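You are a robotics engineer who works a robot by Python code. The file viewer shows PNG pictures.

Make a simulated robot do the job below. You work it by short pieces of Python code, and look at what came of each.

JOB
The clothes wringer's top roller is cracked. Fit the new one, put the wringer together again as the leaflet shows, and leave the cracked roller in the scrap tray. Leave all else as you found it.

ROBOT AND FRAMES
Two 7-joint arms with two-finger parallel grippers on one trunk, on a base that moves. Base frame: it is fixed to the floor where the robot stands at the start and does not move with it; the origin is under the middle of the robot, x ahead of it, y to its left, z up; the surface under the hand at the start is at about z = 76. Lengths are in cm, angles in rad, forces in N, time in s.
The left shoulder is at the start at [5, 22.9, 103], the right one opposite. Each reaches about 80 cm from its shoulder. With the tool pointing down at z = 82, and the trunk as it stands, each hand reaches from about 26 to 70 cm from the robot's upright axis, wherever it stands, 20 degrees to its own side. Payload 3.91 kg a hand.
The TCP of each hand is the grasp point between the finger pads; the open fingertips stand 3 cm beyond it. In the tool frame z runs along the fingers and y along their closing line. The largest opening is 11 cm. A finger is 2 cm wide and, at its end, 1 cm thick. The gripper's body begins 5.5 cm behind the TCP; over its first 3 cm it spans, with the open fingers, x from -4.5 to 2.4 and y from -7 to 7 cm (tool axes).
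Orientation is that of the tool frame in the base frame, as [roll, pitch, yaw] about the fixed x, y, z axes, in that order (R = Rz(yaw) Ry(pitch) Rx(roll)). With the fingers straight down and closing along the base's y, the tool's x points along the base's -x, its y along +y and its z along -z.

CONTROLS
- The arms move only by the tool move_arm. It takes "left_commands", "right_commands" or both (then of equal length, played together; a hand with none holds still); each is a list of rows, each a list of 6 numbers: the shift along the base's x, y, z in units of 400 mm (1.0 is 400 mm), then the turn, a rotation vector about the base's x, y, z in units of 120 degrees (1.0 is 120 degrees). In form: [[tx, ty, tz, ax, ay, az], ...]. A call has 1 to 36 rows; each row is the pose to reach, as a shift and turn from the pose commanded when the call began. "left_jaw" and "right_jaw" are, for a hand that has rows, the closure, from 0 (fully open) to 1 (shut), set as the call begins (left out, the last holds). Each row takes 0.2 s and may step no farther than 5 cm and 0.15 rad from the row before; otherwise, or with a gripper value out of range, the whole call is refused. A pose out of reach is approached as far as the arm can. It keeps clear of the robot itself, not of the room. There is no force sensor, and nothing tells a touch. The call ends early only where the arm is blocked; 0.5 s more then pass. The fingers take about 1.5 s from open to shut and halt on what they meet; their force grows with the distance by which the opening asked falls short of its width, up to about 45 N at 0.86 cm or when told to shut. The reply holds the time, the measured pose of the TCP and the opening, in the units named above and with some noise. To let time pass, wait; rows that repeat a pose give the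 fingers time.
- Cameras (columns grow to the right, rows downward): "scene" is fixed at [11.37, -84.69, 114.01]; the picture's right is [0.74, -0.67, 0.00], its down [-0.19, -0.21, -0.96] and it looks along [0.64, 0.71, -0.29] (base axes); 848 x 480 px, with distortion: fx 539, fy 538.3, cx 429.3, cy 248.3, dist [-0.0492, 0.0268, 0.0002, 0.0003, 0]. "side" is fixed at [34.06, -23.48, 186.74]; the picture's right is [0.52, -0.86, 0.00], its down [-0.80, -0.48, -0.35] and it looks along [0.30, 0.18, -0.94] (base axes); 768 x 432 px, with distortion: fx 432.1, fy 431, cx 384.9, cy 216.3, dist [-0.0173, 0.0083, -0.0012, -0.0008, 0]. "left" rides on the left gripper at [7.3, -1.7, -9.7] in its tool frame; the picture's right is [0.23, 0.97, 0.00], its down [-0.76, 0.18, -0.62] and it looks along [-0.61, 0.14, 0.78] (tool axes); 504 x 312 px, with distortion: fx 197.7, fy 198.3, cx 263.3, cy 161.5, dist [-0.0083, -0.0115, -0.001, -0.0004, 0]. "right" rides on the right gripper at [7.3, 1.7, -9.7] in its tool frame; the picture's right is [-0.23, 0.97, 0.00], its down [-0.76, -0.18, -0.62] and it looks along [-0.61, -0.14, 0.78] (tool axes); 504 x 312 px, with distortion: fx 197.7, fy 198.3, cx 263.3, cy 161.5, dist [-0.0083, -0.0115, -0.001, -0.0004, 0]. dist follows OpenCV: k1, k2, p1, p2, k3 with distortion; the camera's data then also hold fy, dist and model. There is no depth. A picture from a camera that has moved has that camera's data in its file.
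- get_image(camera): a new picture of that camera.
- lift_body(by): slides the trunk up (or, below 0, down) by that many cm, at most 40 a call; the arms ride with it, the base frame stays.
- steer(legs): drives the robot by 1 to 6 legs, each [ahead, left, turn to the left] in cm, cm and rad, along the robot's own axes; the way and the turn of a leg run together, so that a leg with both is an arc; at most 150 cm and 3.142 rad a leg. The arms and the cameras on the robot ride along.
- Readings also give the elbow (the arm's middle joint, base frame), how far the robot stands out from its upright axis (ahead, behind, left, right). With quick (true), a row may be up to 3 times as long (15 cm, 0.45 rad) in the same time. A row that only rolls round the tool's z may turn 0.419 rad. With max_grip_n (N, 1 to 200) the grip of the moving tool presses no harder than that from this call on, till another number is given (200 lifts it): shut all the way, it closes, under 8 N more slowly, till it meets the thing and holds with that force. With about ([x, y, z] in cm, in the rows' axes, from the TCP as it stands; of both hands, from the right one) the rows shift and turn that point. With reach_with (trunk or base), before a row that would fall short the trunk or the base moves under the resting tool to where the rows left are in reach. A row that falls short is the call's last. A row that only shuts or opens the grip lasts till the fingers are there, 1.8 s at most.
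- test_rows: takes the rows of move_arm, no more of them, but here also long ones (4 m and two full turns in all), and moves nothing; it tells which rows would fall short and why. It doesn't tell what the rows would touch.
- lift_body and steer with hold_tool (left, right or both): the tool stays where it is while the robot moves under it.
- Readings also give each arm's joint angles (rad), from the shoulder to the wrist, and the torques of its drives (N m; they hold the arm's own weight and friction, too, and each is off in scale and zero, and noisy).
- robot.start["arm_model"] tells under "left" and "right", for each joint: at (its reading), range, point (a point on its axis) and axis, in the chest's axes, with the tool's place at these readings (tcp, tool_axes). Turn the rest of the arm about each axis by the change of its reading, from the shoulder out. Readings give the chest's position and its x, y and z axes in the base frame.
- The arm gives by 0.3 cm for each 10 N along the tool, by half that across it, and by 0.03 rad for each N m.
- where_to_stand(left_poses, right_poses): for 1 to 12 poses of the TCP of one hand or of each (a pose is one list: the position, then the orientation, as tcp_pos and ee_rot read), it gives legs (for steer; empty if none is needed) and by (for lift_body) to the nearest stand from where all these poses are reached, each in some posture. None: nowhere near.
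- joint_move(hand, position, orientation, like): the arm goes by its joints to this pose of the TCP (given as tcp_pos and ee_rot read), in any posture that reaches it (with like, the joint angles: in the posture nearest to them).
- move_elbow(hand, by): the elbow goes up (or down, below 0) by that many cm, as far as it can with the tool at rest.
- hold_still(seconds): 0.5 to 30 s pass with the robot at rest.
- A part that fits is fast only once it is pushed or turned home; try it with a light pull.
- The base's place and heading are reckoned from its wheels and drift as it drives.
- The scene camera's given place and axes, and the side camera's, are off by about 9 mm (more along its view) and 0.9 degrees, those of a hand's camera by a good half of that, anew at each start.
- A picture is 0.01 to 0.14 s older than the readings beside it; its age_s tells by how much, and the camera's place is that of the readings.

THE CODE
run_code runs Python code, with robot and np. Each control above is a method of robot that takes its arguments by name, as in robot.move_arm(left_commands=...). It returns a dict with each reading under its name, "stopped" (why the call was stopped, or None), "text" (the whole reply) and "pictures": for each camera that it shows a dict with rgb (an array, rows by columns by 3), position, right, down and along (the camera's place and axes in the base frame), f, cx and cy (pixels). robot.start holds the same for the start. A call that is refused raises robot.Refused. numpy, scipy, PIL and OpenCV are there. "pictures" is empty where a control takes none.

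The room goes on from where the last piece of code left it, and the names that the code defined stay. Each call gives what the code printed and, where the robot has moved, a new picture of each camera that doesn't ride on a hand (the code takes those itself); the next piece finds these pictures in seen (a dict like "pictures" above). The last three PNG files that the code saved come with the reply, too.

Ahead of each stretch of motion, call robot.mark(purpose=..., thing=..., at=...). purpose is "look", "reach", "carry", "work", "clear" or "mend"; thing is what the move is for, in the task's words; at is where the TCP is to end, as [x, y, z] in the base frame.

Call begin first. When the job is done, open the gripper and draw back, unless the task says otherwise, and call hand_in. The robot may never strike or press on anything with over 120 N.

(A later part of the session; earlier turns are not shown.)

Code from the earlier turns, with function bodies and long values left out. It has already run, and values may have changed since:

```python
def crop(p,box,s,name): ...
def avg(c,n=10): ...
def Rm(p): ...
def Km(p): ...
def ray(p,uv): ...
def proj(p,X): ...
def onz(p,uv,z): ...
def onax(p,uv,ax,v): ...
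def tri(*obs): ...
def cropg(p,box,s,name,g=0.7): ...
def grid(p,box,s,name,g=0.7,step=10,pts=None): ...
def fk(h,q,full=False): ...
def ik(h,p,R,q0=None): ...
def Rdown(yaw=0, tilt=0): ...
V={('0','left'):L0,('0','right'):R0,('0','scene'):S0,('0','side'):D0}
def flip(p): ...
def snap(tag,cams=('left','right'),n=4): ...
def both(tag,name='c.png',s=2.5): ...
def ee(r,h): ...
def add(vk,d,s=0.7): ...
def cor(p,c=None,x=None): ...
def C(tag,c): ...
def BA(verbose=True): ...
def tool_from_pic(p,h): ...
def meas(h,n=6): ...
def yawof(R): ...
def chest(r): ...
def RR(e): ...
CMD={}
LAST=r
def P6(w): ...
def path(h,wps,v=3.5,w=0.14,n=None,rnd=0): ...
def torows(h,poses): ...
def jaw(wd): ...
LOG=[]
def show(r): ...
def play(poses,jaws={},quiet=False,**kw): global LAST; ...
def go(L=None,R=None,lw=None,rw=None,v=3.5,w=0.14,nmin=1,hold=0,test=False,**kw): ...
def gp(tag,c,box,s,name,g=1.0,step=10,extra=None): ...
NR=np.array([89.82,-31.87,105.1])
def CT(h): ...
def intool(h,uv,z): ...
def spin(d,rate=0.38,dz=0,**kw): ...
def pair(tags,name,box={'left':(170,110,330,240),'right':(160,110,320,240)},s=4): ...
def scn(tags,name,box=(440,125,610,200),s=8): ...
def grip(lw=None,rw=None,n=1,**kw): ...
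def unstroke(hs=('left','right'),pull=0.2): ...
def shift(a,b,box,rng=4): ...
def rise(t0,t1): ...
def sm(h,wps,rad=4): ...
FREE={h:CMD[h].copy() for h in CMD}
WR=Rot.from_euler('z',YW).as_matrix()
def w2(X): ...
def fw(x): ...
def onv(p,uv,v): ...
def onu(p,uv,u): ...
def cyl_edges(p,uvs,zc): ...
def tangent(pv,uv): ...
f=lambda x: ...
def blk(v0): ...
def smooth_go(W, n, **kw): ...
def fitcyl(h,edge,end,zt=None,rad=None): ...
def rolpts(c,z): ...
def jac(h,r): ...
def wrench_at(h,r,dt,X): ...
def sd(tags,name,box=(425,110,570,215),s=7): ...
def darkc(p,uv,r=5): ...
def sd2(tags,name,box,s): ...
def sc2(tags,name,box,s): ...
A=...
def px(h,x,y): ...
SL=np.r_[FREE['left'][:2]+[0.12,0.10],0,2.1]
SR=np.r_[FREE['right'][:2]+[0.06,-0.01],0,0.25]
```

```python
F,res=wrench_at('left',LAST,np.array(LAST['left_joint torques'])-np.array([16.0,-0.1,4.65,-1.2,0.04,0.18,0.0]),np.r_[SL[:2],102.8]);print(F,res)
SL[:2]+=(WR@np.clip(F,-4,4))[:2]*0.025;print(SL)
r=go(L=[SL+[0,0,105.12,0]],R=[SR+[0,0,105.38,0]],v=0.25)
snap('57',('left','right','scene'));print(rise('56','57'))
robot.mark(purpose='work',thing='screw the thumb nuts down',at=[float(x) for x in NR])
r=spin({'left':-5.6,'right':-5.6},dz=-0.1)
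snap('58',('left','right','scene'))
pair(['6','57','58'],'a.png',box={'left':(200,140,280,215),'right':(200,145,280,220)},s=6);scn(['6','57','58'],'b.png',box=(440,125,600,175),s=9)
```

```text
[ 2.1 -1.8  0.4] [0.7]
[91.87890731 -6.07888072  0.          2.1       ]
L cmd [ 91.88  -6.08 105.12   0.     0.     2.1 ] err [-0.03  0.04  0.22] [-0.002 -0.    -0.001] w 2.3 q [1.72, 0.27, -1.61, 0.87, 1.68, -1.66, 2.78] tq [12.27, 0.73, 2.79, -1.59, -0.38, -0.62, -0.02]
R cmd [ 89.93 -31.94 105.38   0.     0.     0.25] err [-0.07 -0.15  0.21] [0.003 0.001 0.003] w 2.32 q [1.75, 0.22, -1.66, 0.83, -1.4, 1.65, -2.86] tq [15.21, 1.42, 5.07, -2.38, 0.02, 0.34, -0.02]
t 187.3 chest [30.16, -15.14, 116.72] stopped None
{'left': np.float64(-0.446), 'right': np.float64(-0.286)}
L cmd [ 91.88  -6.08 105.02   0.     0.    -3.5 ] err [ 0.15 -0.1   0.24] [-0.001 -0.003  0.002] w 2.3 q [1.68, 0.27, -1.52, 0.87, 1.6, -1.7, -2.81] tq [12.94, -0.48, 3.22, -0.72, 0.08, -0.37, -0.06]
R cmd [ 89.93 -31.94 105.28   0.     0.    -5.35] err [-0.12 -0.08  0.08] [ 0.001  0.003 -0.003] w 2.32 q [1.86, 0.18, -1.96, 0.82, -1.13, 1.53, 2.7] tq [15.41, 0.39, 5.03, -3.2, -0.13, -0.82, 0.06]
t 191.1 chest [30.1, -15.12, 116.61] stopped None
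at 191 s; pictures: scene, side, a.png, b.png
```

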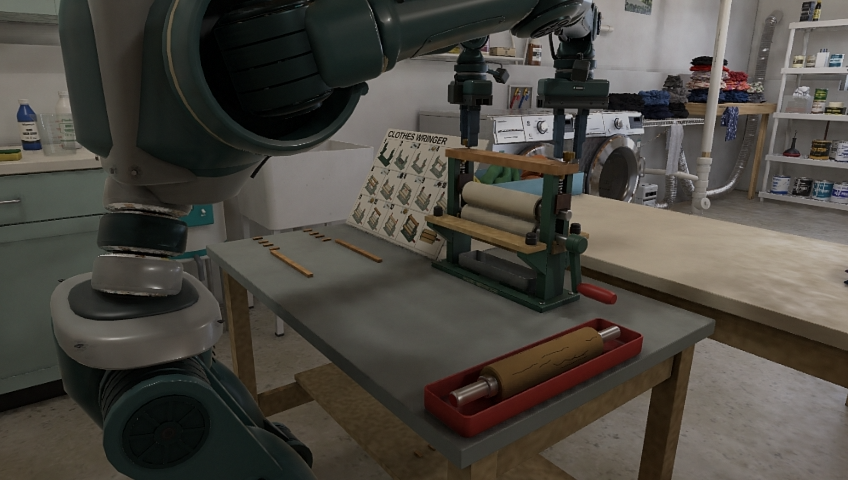

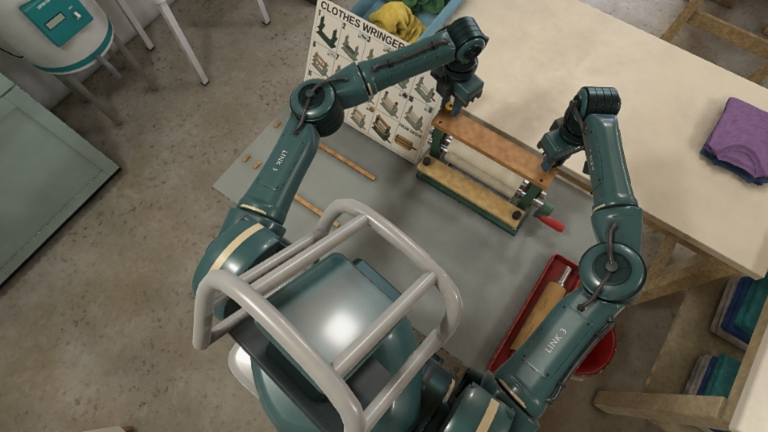

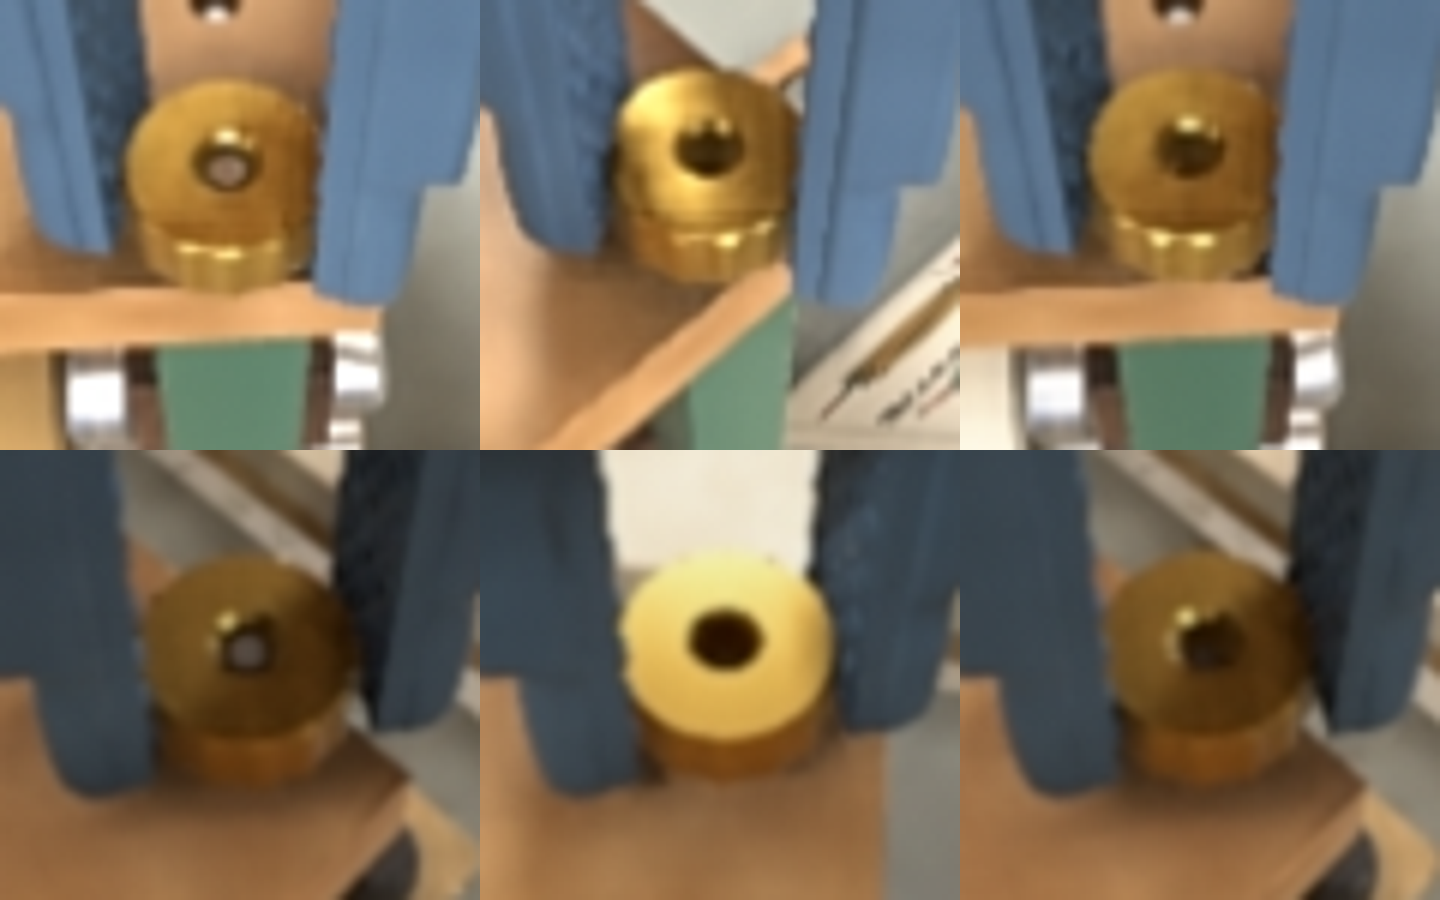

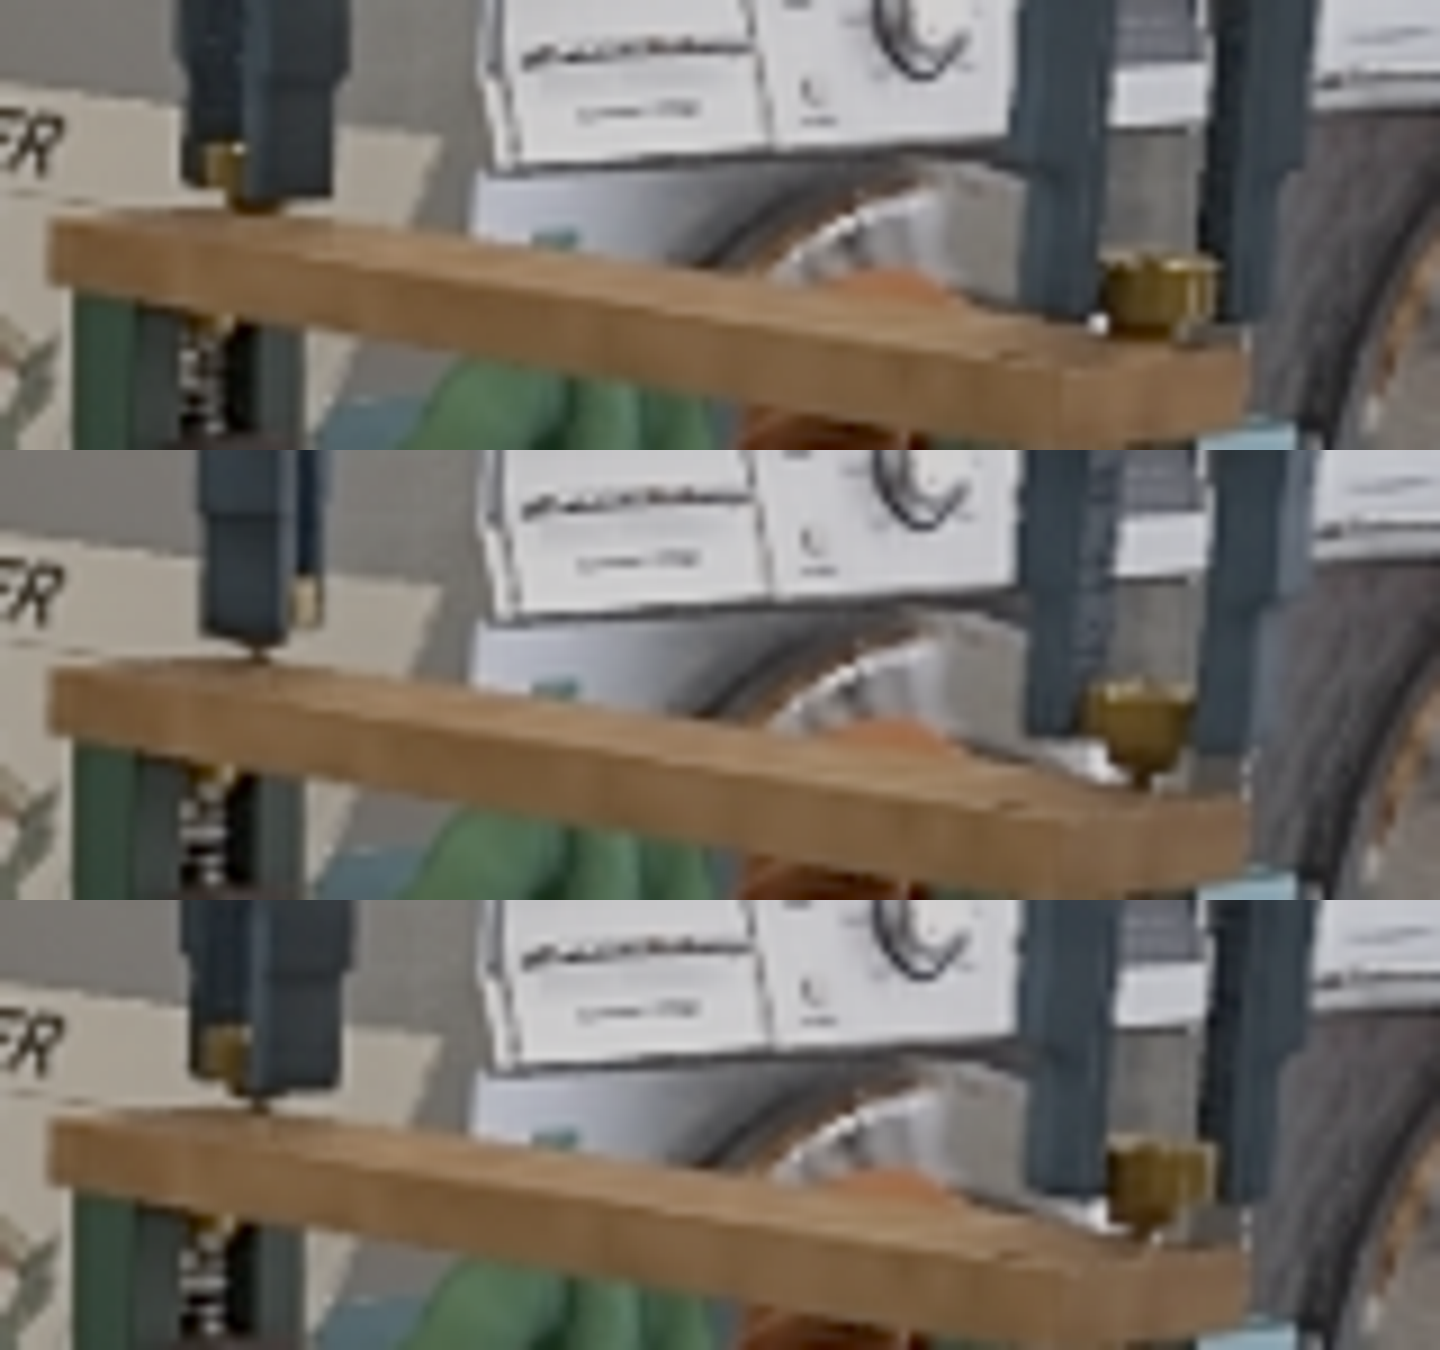

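```python
scn(['6','57','58'],'b.png',box=(440,125,600,175),s=9)
pair(['5','6','57','58'],'a.png',s=3)
for c,r in LOG[-8:]:
    print({h:c[h][[0,1,2,5]].round(2).tolist() for h in c}, r['time'], r['left_tcp_pos'], r['left_width'], r['left_joint torques'], r['right_tcp_pos'], r['right_width'], r['right_joint torques'])
print('---- first')
for c,r in LOG[:32]:
    print({h:c[h][[0,1,2,5]].round(2).tolist() for h in c}, r['time'], r['left_tcp_pos'], r['left_width'], r['left_joint torques'][1],r['left_joint torques'][0],r['left_joint torques'][6], r['right_tcp_pos'], r['right_width'], r['right_joint torques'][0],r['right_joint torques'][6])
```

```text
{'left': [64.0, -2.0, 84.0, 0.5], 'right': [62.0, -35.0, 84.0, -0.08]} 176.8 [64.03, -1.83, 84.13] 7.23 [9.59, 0.43, 5.06, 1.62, 0.11, 0.18, -0.04] [61.89, -35.19, 83.84] 4.23 [9.48, 0.97, 6.25, 1.27, 0.21, 0.03, 0.0]
{'left': [64.0, -2.0, 79.33, 0.5], 'right': [62.0, -35.0, 79.42, -0.08]} 178.3 [63.97, -2.01, 79.24] 4.23 [9.04, 0.3, 4.89, 1.63, -0.03, 0.15, 0.05] [61.97, -35.13, 79.48] 4.23 [9.49, 1.1, 6.11, 2.07, 0.14, 0.11, 0.01]
{'left': [64.08, -1.96, 79.39, 0.5], 'right': [61.98, -34.91, 79.4, -0.08]} 179.8 [64.14, -2.01, 79.34] 2.3 [9.42, 0.65, 5.0, 2.09, 0.05, 0.12, 0.0] [62.02, -34.88, 79.49] 2.32 [9.58, 0.46, 5.8, 1.42, 0.19, 0.12, -0.01]
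{'left': [91.71, -6.13, 107.6, 2.1], 'right': [89.87, -31.93, 107.65, 0.25]} 184.1 [91.76, -6.27, 107.68] 2.3 [15.89, 0.36, 4.46, -1.01, 0.11, 0.24, -0.01] [89.7, -32.02, 107.73] 2.32 [15.34, 0.63, 5.63, -1.46, 0.16, -0.04, 0.13]
{'left': [91.83, -6.03, 106.45, 2.1], 'right': [89.93, -31.94, 106.6, 0.25]} 185.2 [91.91, -6.06, 106.41] 2.3 [16.01, -0.14, 4.77, -1.36, 0.0, 0.19, -0.01] [89.94, -32.01, 106.52] 2.32 [16.33, 0.44, 5.85, -1.6, 0.15, 0.09, 0.02]
{'left': [91.83, -6.03, 105.75, 2.1], 'right': [89.93, -31.94, 105.9, 0.25]} 186.3 [91.82, -6.13, 105.91] 2.3 [15.39, 0.75, 4.27, -1.03, -0.04, -0.43, 0.02] [89.8, -32.16, 105.96] 2.32 [16.2, 0.57, 5.48, -1.78, 0.15, 0.07, 0.01]
{'left': [91.88, -6.08, 105.12, 2.1], 'right': [89.93, -31.94, 105.38, 0.25]} 187.3 [91.85, -6.04, 105.34] 2.3 [12.27, 0.73, 2.79, -1.59, -0.38, -0.62, -0.02] [89.86, -32.09, 105.59] 2.32 [15.21, 1.42, 5.07, -2.38, 0.02, 0.34, -0.02]
{'left': [91.88, -6.08, 105.02, -3.5], 'right': [89.93, -31.94, 105.28, -5.35]} 191.1 [92.03, -6.18, 105.26] 2.3 [12.94, -0.48, 3.22, -0.72, 0.08, -0.37, -0.06] [89.81, -32.02, 105.36] 2.32 [15.41, 0.39, 5.03, -3.2, -0.13, -0.82, 0.06]
---- first
{'left': [89.63, -5.19, 111.0, -0.9], 'right': [87.69, -33.0, 111.0, -0.9]} 7.2 [89.77, -5.14, 110.95] 5.45 -0.97 15.1 -0.04 [87.61, -33.18, 110.92] 5.48 15.5 0.01
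{'left': [91.84, -6.18, 107.5, -3.45], 'right': [89.82, -32.03, 107.5, -3.45]} 11.6 [92.01, -6.05, 107.48] 5.45 -0.57 16.56 0.05 [89.8, -32.07, 107.43] 5.48 16.25 -0.05
{'left': [91.65, -6.2, 105.05, -3.5], 'right': [89.82, -31.87, 105.1, -5.35]} 15.1 [91.74, -6.17, 105.05] 3.77 -0.47 15.97 0.01 [89.8, -31.9, 105.14] 3.79 15.44 -0.04
{'left': [91.71, -6.13, 105.05, -3.5], 'right': [89.87, -31.93, 105.1, -5.35]} 16.4 [91.81, -6.13, 104.98] 2.37 -1.23 15.74 0.03 [89.87, -31.97, 105.18] 2.41 14.99 -0.03
{'left': [91.71, -6.13, 105.1, -0.7], 'right': [89.87, -31.93, 105.15, -2.55]} 18.6 [91.93, -6.12, 105.21] 2.31 0.13 14.63 0.05 [89.76, -31.98, 105.17] 2.32 15.52 -0.06
{'left': [91.71, -6.13, 105.3, 2.1], 'right': [89.87, -31.93, 105.35, 0.25]} 20.7 [91.81, -5.92, 105.29] 2.31 -1.79 17.06 0.04 [89.81, -32.07, 105.27] 2.32 18.43 0.04
{'left': [91.71, -6.13, 105.3, 2.1], 'right': [89.87, -31.93, 105.35, 0.25]} 21.4 [91.64, -6.17, 105.3] 3.52 -0.56 15.59 -0.05 [90.01, -32.03, 105.48] 3.52 15.53 0.12
{'left': [91.71, -6.13, 105.18, -3.5], 'right': [89.87, -31.93, 105.23, -5.35]} 24.8 [91.88, -6.19, 105.13] 3.52 -0.47 16.51 0.02 [89.88, -32.12, 105.31] 3.52 15.15 -0.04
{'left': [91.71, -6.13, 105.18, -3.5], 'right': [89.87, -31.93, 105.23, -5.35]} 25.5 [91.88, -6.16, 105.16] 2.31 -0.91 16.01 0.0 [89.88, -31.98, 105.24] 2.34 15.86 -0.02
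{'left': [91.71, -6.13, 105.52, 2.1], 'right': [89.87, -31.93, 105.57, 0.25]} 29.2 [91.83, -5.9, 105.43] 2.31 -0.16 18.6 -0.08 [89.91, -31.99, 105.4] 2.34 18.2 -0.08
{'left': [91.71, -6.13, 105.52, 2.1], 'right': [89.87, -31.93, 105.57, 0.25]} 30.0 [91.79, -6.17, 105.48] 3.54 -0.63 15.66 -0.02 [89.9, -32.05, 105.57] 3.49 15.19 -0.01
{'left': [91.71, -6.13, 105.27, -3.5], 'right': [89.87, -31.93, 105.32, -5.35]} 33.4 [91.67, -6.18, 105.31] 3.54 -0.11 15.65 0.03 [89.81, -31.95, 105.47] 3.49 14.84 0.04
{'left': [91.71, -6.13, 105.27, -3.5], 'right': [89.87, -31.93, 105.32, -5.35]} 33.9 [91.77, -6.05, 105.26] 2.33 -0.8 15.99 -0.02 [89.77, -31.9, 105.43] 2.3 16.25 0.05
{'left': [91.71, -6.13, 105.63, 2.1], 'right': [89.87, -31.93, 105.68, 0.25]} 37.6 [91.79, -6.08, 105.3] 2.33 -0.49 20.17 0.06 [89.79, -31.92, 105.52] 2.29 17.85 -0.13
{'left': [91.71, -6.13, 105.63, 2.1], 'right': [89.87, -31.93, 105.68, 0.25]} 38.4 [91.91, -6.03, 105.74] 3.5 -0.68 15.65 -0.05 [89.97, -31.95, 105.82] 3.54 15.61 0.06
{'left': [91.71, -6.13, 105.38, -3.5], 'right': [89.87, -31.93, 105.43, -5.35]} 41.8 [91.86, -6.16, 105.27] 3.5 -0.36 16.36 -0.03 [89.88, -32.11, 105.33] 3.54 15.98 0.0
{'left': [91.71, -6.13, 105.38, -3.5], 'right': [89.87, -31.93, 105.43, -5.35]} 42.3 [91.86, -6.14, 105.29] 2.36 -0.76 16.04 0.03 [89.86, -32.07, 105.33] 2.35 15.86 -0.05
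{'left': [91.71, -6.13, 105.75, 2.1], 'right': [89.87, -31.93, 105.8, 0.25]} 46.0 [91.87, -6.18, 105.5] 2.29 -1.48 19.84 -0.05 [89.97, -32.08, 105.54] 2.29 18.87 -0.11
{'left': [91.71, -6.13, 105.75, 2.1], 'right': [89.87, -31.93, 105.8, 0.25]} 47.4 [91.81, -6.04, 105.73] 3.49 -0.87 15.69 0.0 [89.95, -31.96, 105.82] 3.52 16.24 0.0
{'left': [91.71, -6.13, 105.43, -3.5], 'right': [89.87, -31.93, 105.48, -5.35]} 50.9 [91.9, -6.03, 105.39] 3.49 0.24 15.85 0.03 [89.88, -32.06, 105.46] 3.52 15.51 0.01
{'left': [91.71, -6.13, 105.43, -3.5], 'right': [89.87, -31.93, 105.48, -5.35]} 52.0 [91.9, -6.04, 105.38] 2.38 -0.26 16.26 -0.01 [89.83, -32.08, 105.4] 2.32 16.72 0.03
{'left': [91.71, -6.13, 105.8, 2.1], 'right': [89.87, -31.93, 105.85, 0.25]} 55.8 [91.8, -6.1, 105.71] 2.3 0.27 15.9 0.03 [89.9, -31.93, 105.94] 2.31 16.29 0.08
{'left': [91.71, -6.13, 107.6, 2.1], 'right': [89.87, -31.93, 107.65, 0.25]} 57.6 [91.79, -5.99, 107.52] 2.3 -0.3 16.17 -0.01 [89.83, -31.91, 107.67] 2.31 16.13 0.02
{'left': [64.0, -2.0, 80.3, 0.5], 'right': [62.0, -35.0, 80.3, -0.08]} 62.0 [64.14, -1.91, 80.33] 2.3 0.66 10.07 0.01 [62.02, -34.87, 80.32] 2.31 10.15 -0.01
{'left': [64.0, -2.0, 79.35, 0.5], 'right': [62.0, -35.0, 79.4, -0.08]} 63.1 [64.09, -1.94, 79.42] 2.3 0.67 10.3 -0.03 [62.04, -34.98, 79.5] 2.31 9.66 -0.01
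{'left': [64.0, -2.0, 79.23, 0.5], 'right': [62.0, -35.0, 79.26, -0.08]} 63.7 [64.18, -1.95, 79.35] 2.3 -0.01 9.56 0.01 [62.02, -34.98, 79.5] 2.31 8.37 0.07
{'left': [64.0, -2.0, 79.23, 0.5], 'right': [62.0, -35.0, 79.26, -0.08]} 64.5 [64.05, -1.95, 79.31] 4.17 0.09 9.65 -0.01 [62.05, -35.05, 79.17] 4.2 9.36 0.05
{'left': [64.0, -2.0, 84.0, 0.5], 'right': [62.0, -35.0, 84.0, -0.08]} 65.7 [64.03, -1.91, 83.95] 4.17 -0.38 9.41 -0.02 [61.96, -35.11, 84.03] 4.2 9.42 0.03
{'left': [88.67, -18.92, 106.3, -1.65], 'right': [74.0, -44.0, 109.0, 0.1]} 69.7 [88.82, -18.81, 106.33] 8.02 1.05 15.5 0.05 [74.0, -43.98, 108.89] 4.2 11.22 0.05
{'left': [88.67, -18.92, 102.85, -1.65], 'right': [74.0, -44.0, 109.0, 0.1]} 70.9 [88.63, -18.96, 103.03] 8.02 -0.22 15.52 -0.03 [73.98, -43.98, 108.85] 4.2 11.42 0.0
{'left': [88.67, -18.92, 102.85, -1.65], 'right': [74.0, -44.0, 109.0, 0.1]} 72.0 [88.82, -18.86, 102.94] 5.52 0.17 15.34 0.0 [74.01, -44.07, 108.77] 4.2 10.86 0.02
{'left': [88.67, -18.92, 106.65, -1.65], 'right': [74.0, -44.0, 109.0, 0.1]} 73.5 [88.74, -18.84, 106.67] 5.52 0.21 16.89 0.02 [74.0, -44.04, 108.79] 4.2 11.23 -0.02
at 191 s; pictures: b.png, a.png
```

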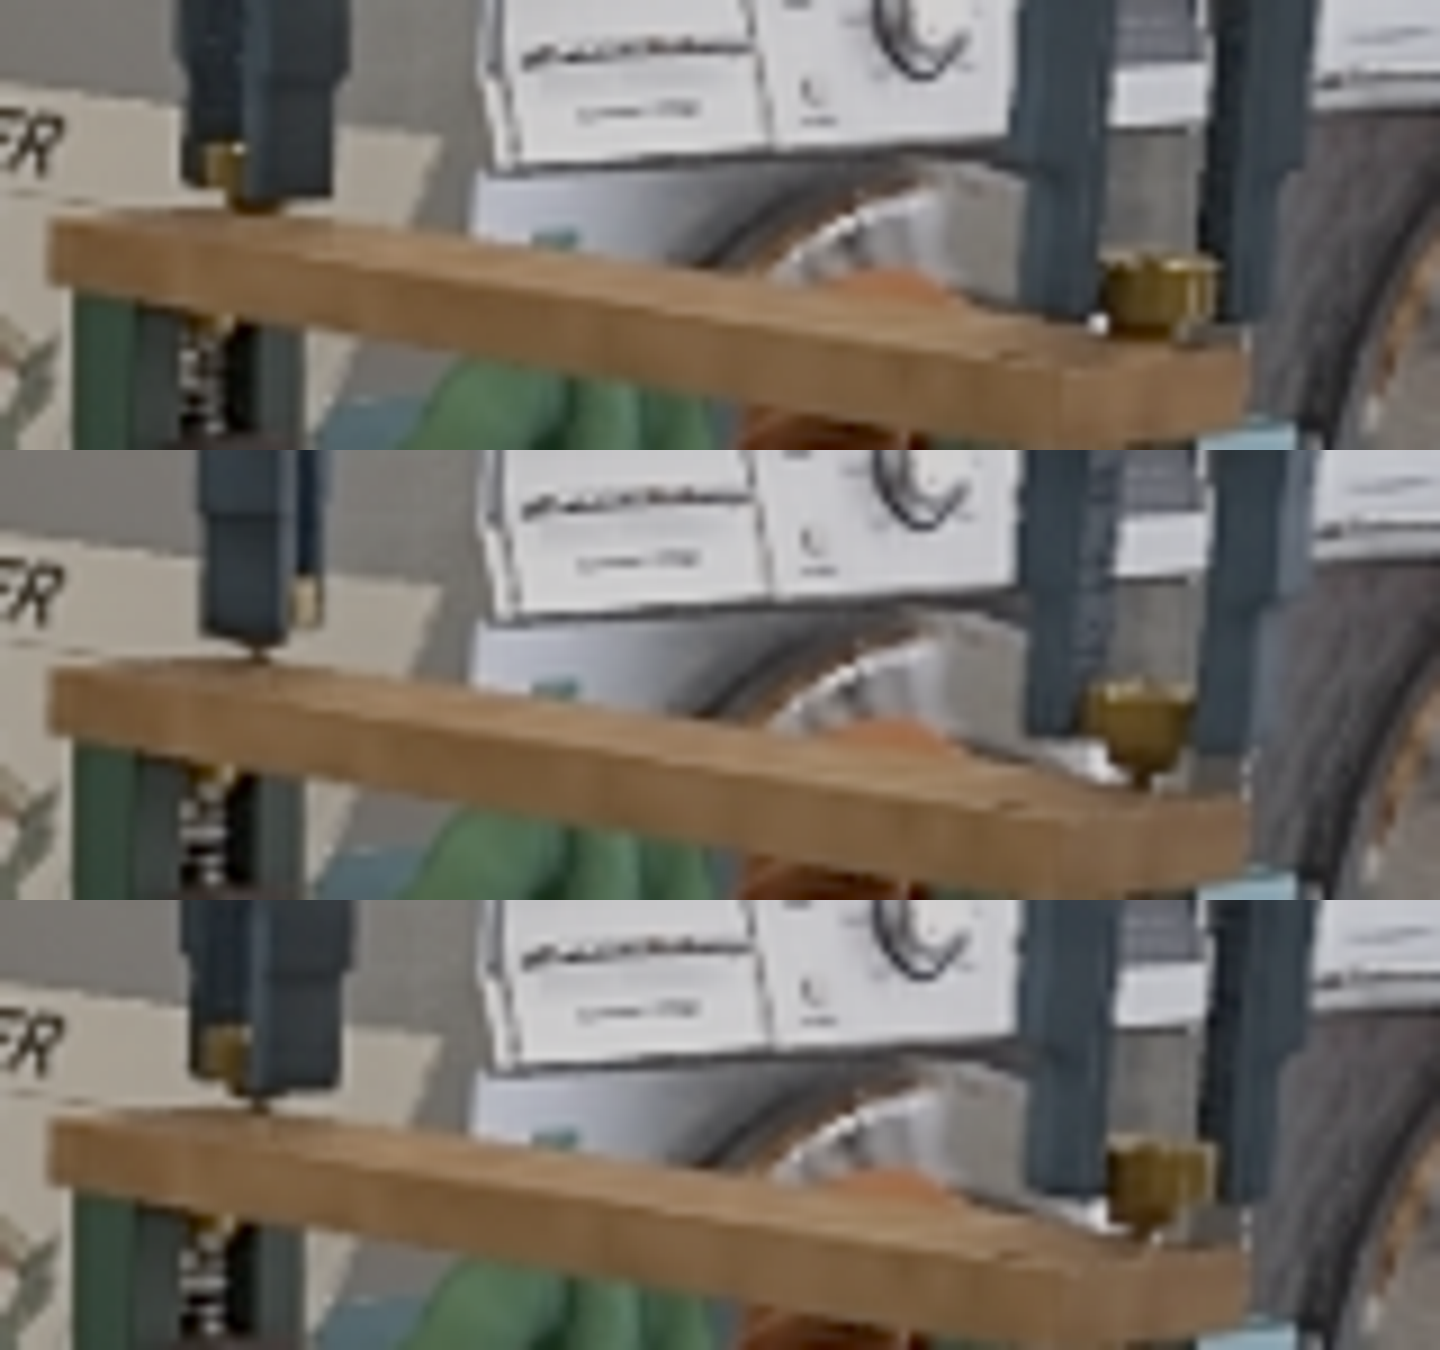

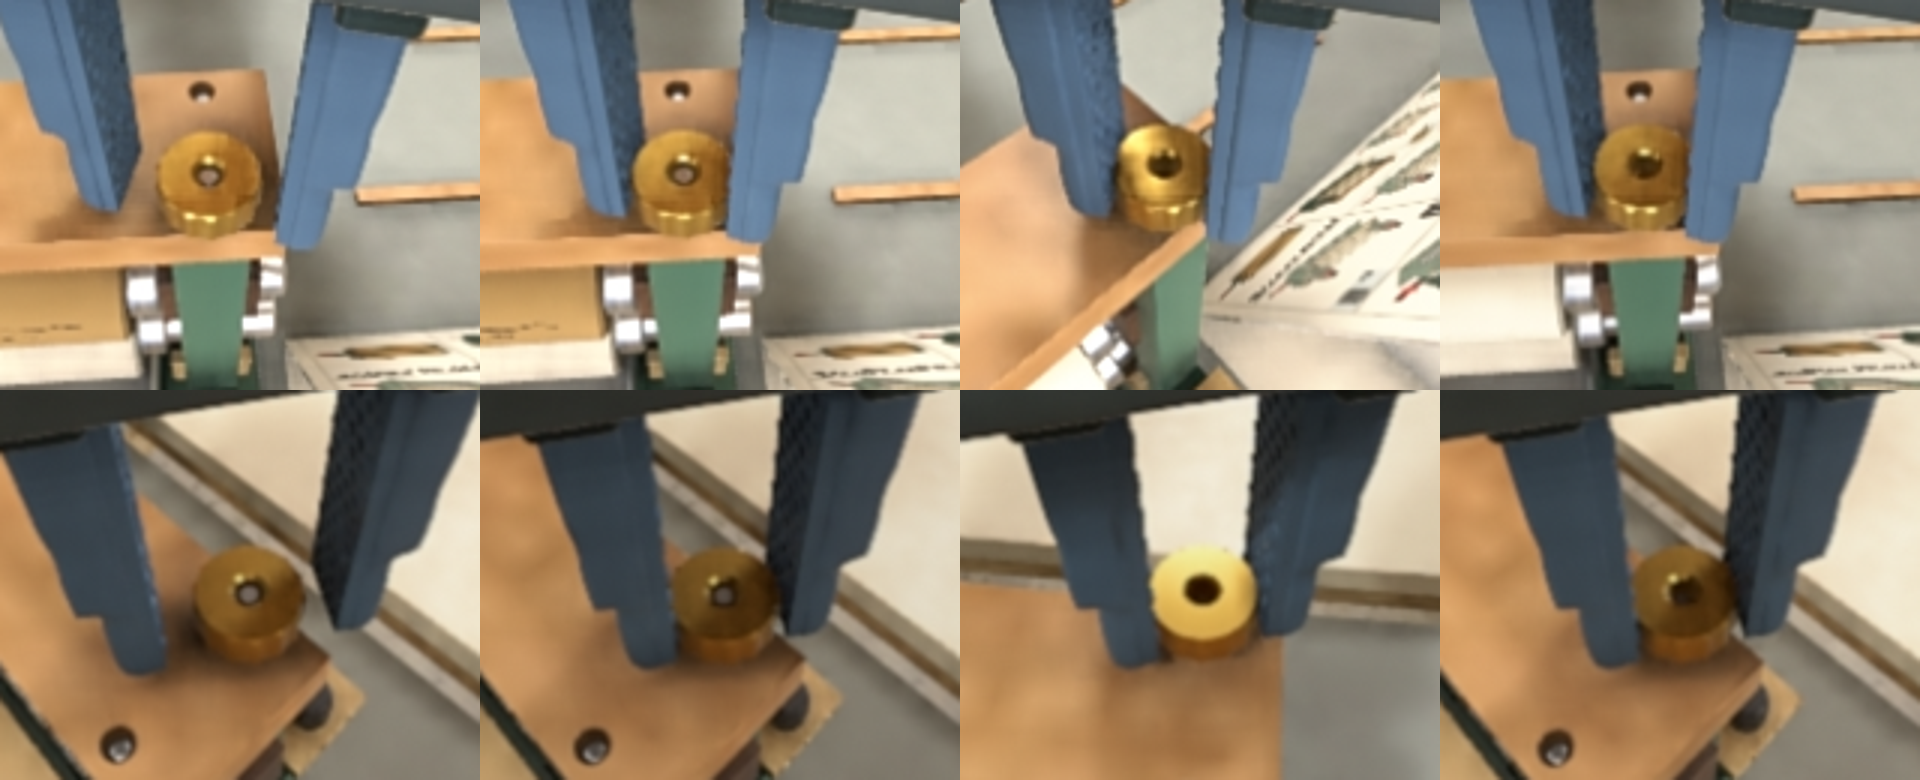

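```python
def spin_to(T,rate=0.40,**kw):
    d={h:np.r_[T[h][:3],0,0,T[h][3]]-CMD[h] for h in T}
    n=int(np.ceil(max(abs(x[5]) for x in d.values())/rate+1));st=np.ones(n);st[0]=st[-1]=.5;u=np.cumsum(st)/st.sum()
    return play({h:np.array([CMD[h]+d[h]*x for x in u]) for h in d},**kw)
XL=(91.78,-6.09);XR=(89.90,-31.93)
robot.mark(purpose='work',thing='thumb nuts',at=[XL[0],XL[1],105.15])
grip(lw=3.5,rw=3.5)
spin_to({'left':[*XL,105.28,2.1],'right':[*XR,105.35,0.25]},rate=0.41)
grip(lw=0,rw=0); show(LAST)
spin_to({'left':[*XL,105.16,-3.5],'right':[*XR,105.23,-5.35]},rate=0.38)
snap('59',('left','right','scene'))
scn(['6','58','59'],'b.png',box=(440,125,600,175),s=9)
pair(['6','58','59'],'a.png',s=3)
```

```text
L cmd [ 91.78  -6.09 105.28   0.     0.     2.1 ] err [ 0.04 -0.04 -0.06] [-0.002  0.003  0.002] w 3.49 q [1.74, 0.26, -1.64, 0.87, 1.71, -1.66, 2.78] tq [15.61, -0.28, 4.48, -0.99, -0.04, 0.22, -0.06]
R cmd [ 89.9  -31.93 105.35   0.     0.     0.25] err [-0.02 -0.11  0.02] [ 0.004 -0.     0.005] w 3.51 q [1.75, 0.22, -1.65, 0.83, -1.41, 1.66, -2.86] tq [15.47, 0.18, 5.16, -1.36, 0.18, 0.02, 0.09]
t 195.5 chest [30.18, -15.09, 116.3] stopped None
L cmd [ 91.78  -6.09 105.28   0.     0.     2.1 ] err [ 0.08  0.   -0.09] [-0.002  0.003  0.002] w 2.33 q [1.74, 0.26, -1.64, 0.86, 1.71, -1.66, 2.78] tq [16.22, -0.88, 4.62, -0.82, 0.31, 0.06, 0.0]
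R cmd [ 89.9  -31.93 105.35   0.     0.     0.25] err [ 0.   -0.12 -0.01] [0.003 0.002 0.005] w 2.28 q [1.75, 0.22, -1.65, 0.83, -1.41, 1.66, -2.86] tq [15.32, -0.05, 5.92, -1.12, 0.26, 0.0, -0.08]
t 196.3 chest [30.19, -15.08, 116.3] stopped None
L cmd [ 91.78  -6.09 105.16   0.     0.    -3.5 ] err [ 0.04 -0.03  0.09] [ 0.001  0.001 -0.004] w 2.33 q [1.69, 0.27, -1.52, 0.87, 1.61, -1.7, -2.82] tq [15.29, -0.73, 4.57, -0.39, 0.1, -0.01, -0.01]
R cmd [ 89.9  -31.93 105.23   0.     0.    -5.35] err [0.04 0.1  0.02] [ 0.002  0.001 -0.003] w 2.28 q [1.86, 0.19, -1.95, 0.84, -1.15, 1.53, 2.71] tq [16.18, -0.2, 4.97, -2.93, 0.24, 0.24, -0.1]
t 200.0 chest [30.26, -15.05, 116.42] stopped None
at 200 s; pictures: scene, side, b.png, a.png
```

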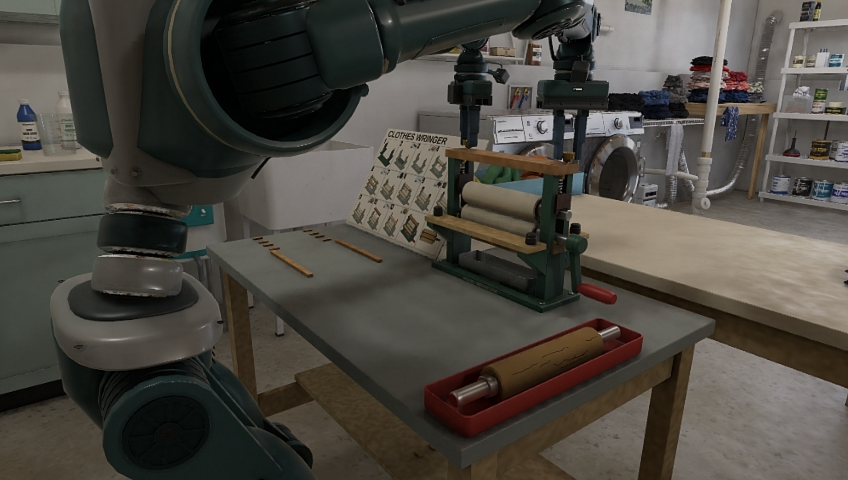

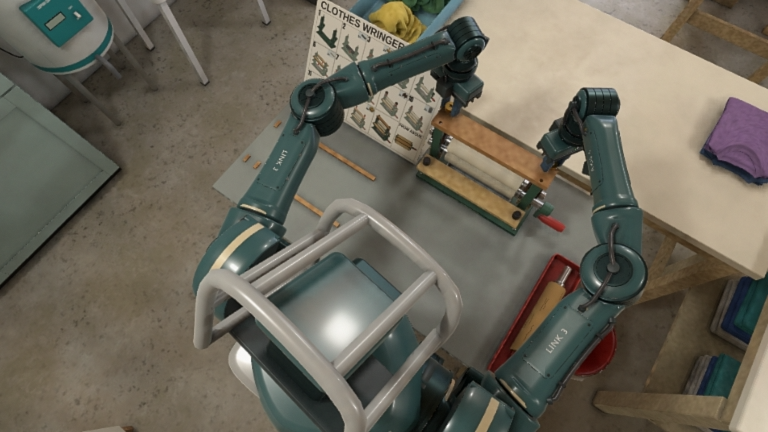

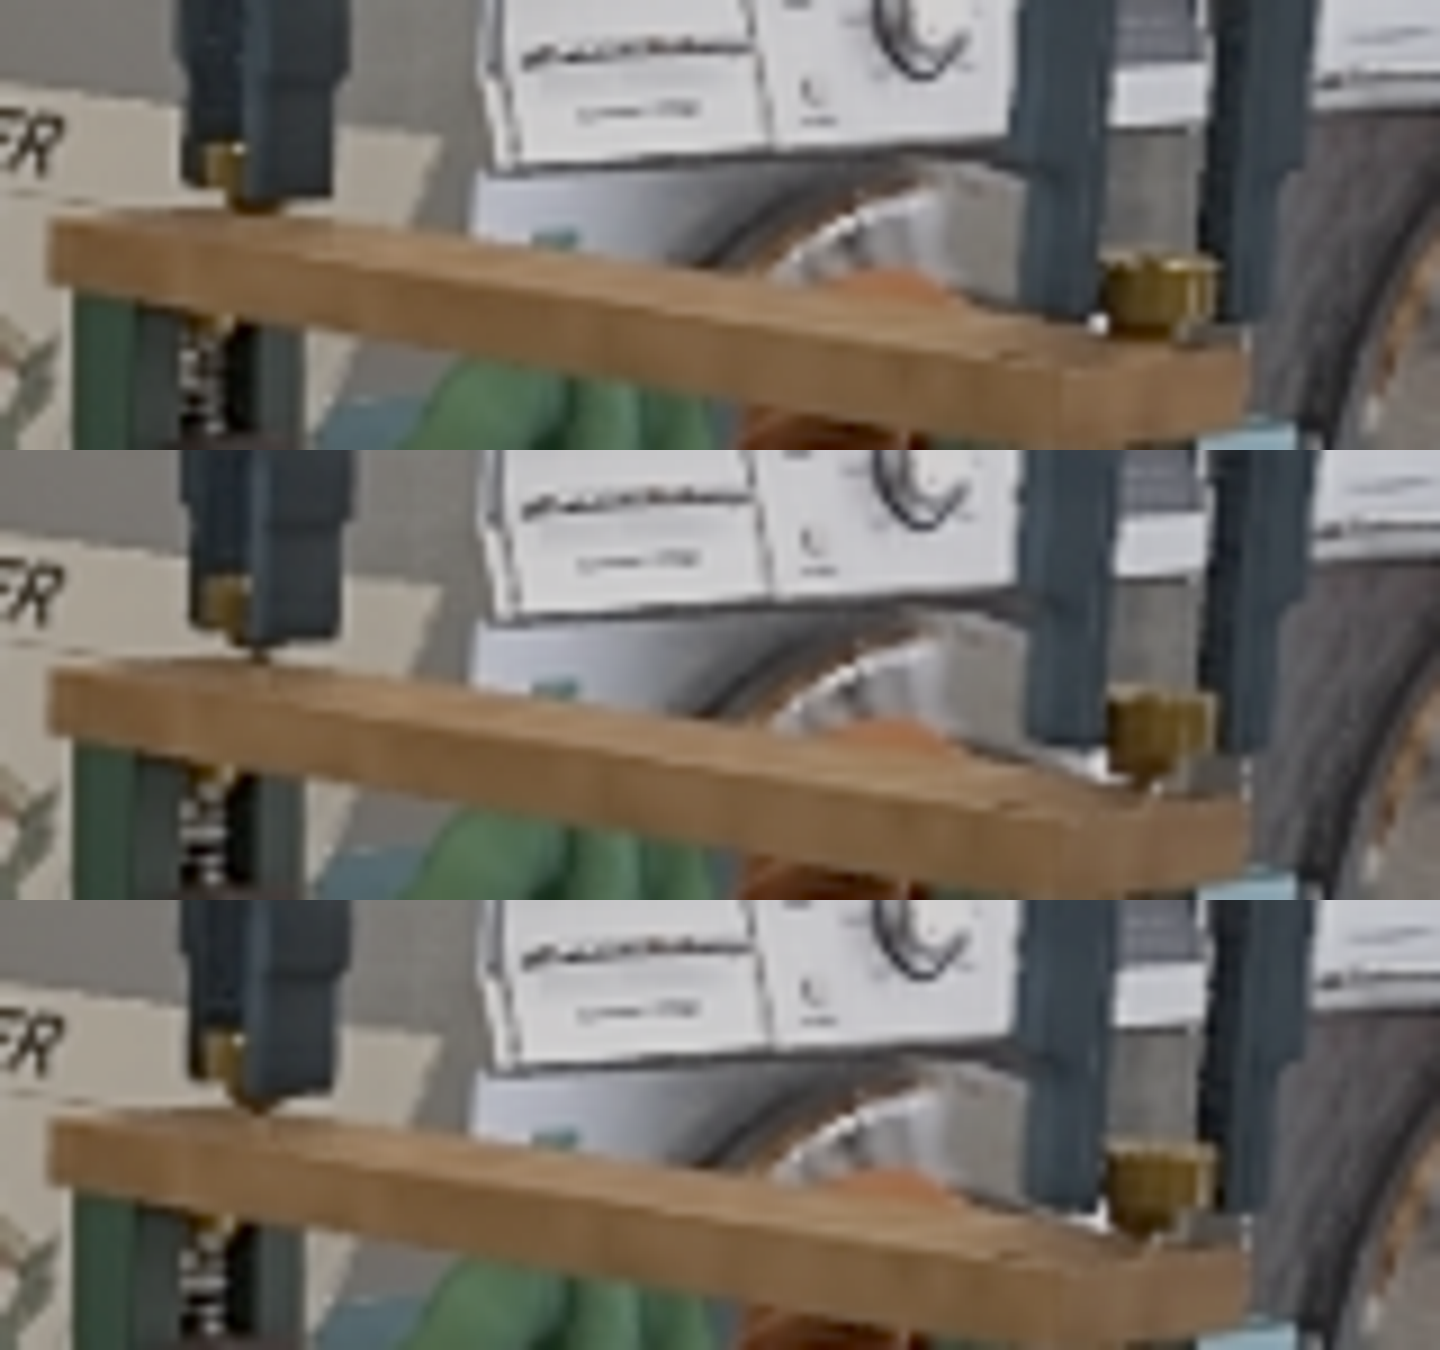

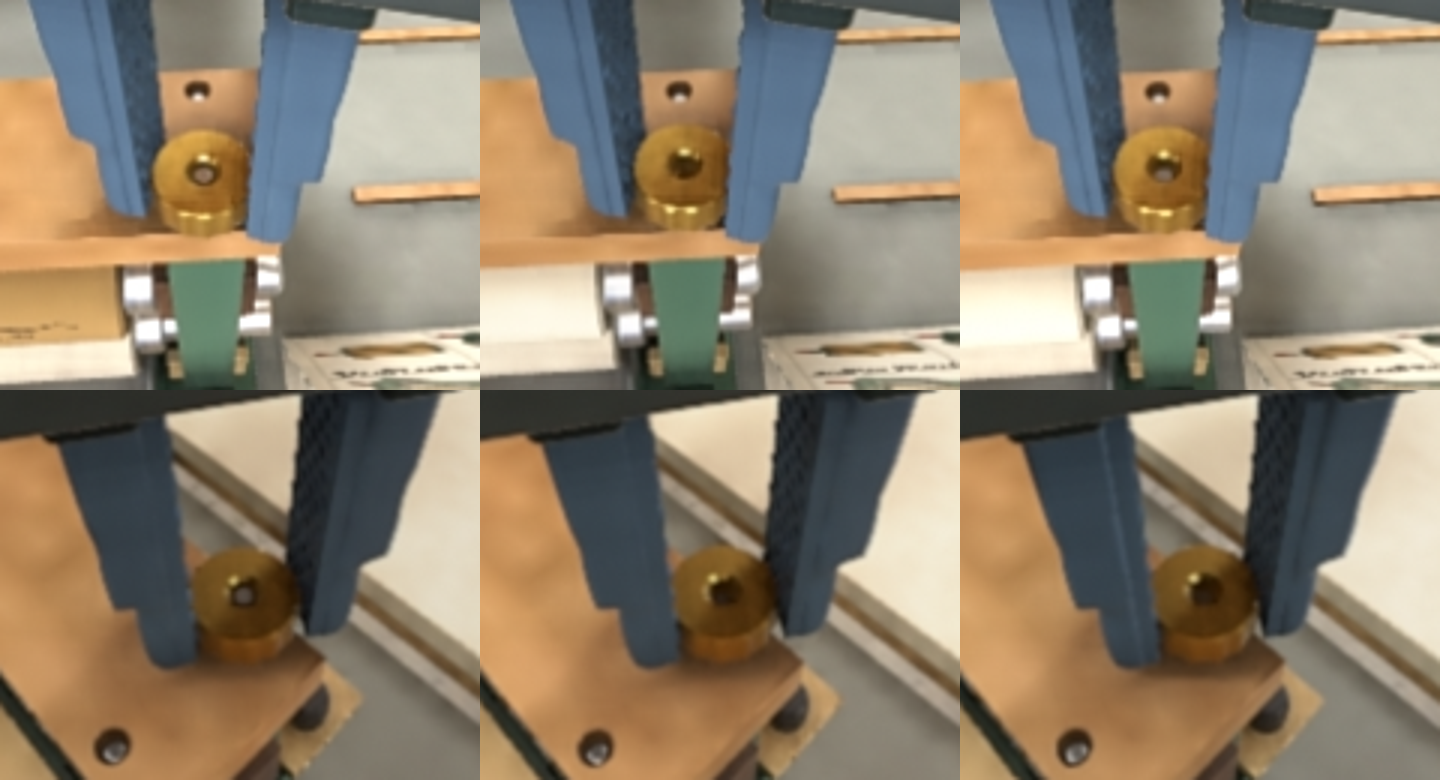

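```python
grip(lw=3.5,rw=3.5)
spin_to({'left':[*XL,105.20,2.1],'right':[*XR,105.27,0.25]},rate=0.41,quiet=True)
grip(lw=0,rw=0)
spin_to({'left':[*XL,105.09,-3.5],'right':[*XR,105.16,-5.35]},rate=0.38)
snap('60',('left','right','scene'))
scn(['6','59','60'],'b.png',box=(440,125,600,175),s=9)
pair(['6','59','60'],'a.png',s=3)
```

```text
L cmd [ 91.78  -6.09 105.09   0.     0.    -3.5 ] err [0.15 0.09 0.08] [-0.001  0.001 -0.001] w 2.3 q [1.67, 0.27, -1.49, 0.88, 1.58, -1.71, -2.81] tq [14.82, 0.0, 4.47, 0.07, 0.11, 0.05, 0.0]
R cmd [ 89.9  -31.93 105.16   0.     0.    -5.35] err [-0.12 -0.03  0.13] [-0.002  0.001 -0.004] w 2.31 q [1.84, 0.2, -1.92, 0.84, -1.18, 1.54, 2.72] tq [15.39, -1.17, 5.56, -3.01, 0.39, -0.48, 0.05]
t 208.4 chest [30.21, -15.09, 116.74] stopped None
at 208 s; pictures: scene, side, b.png, a.png
```

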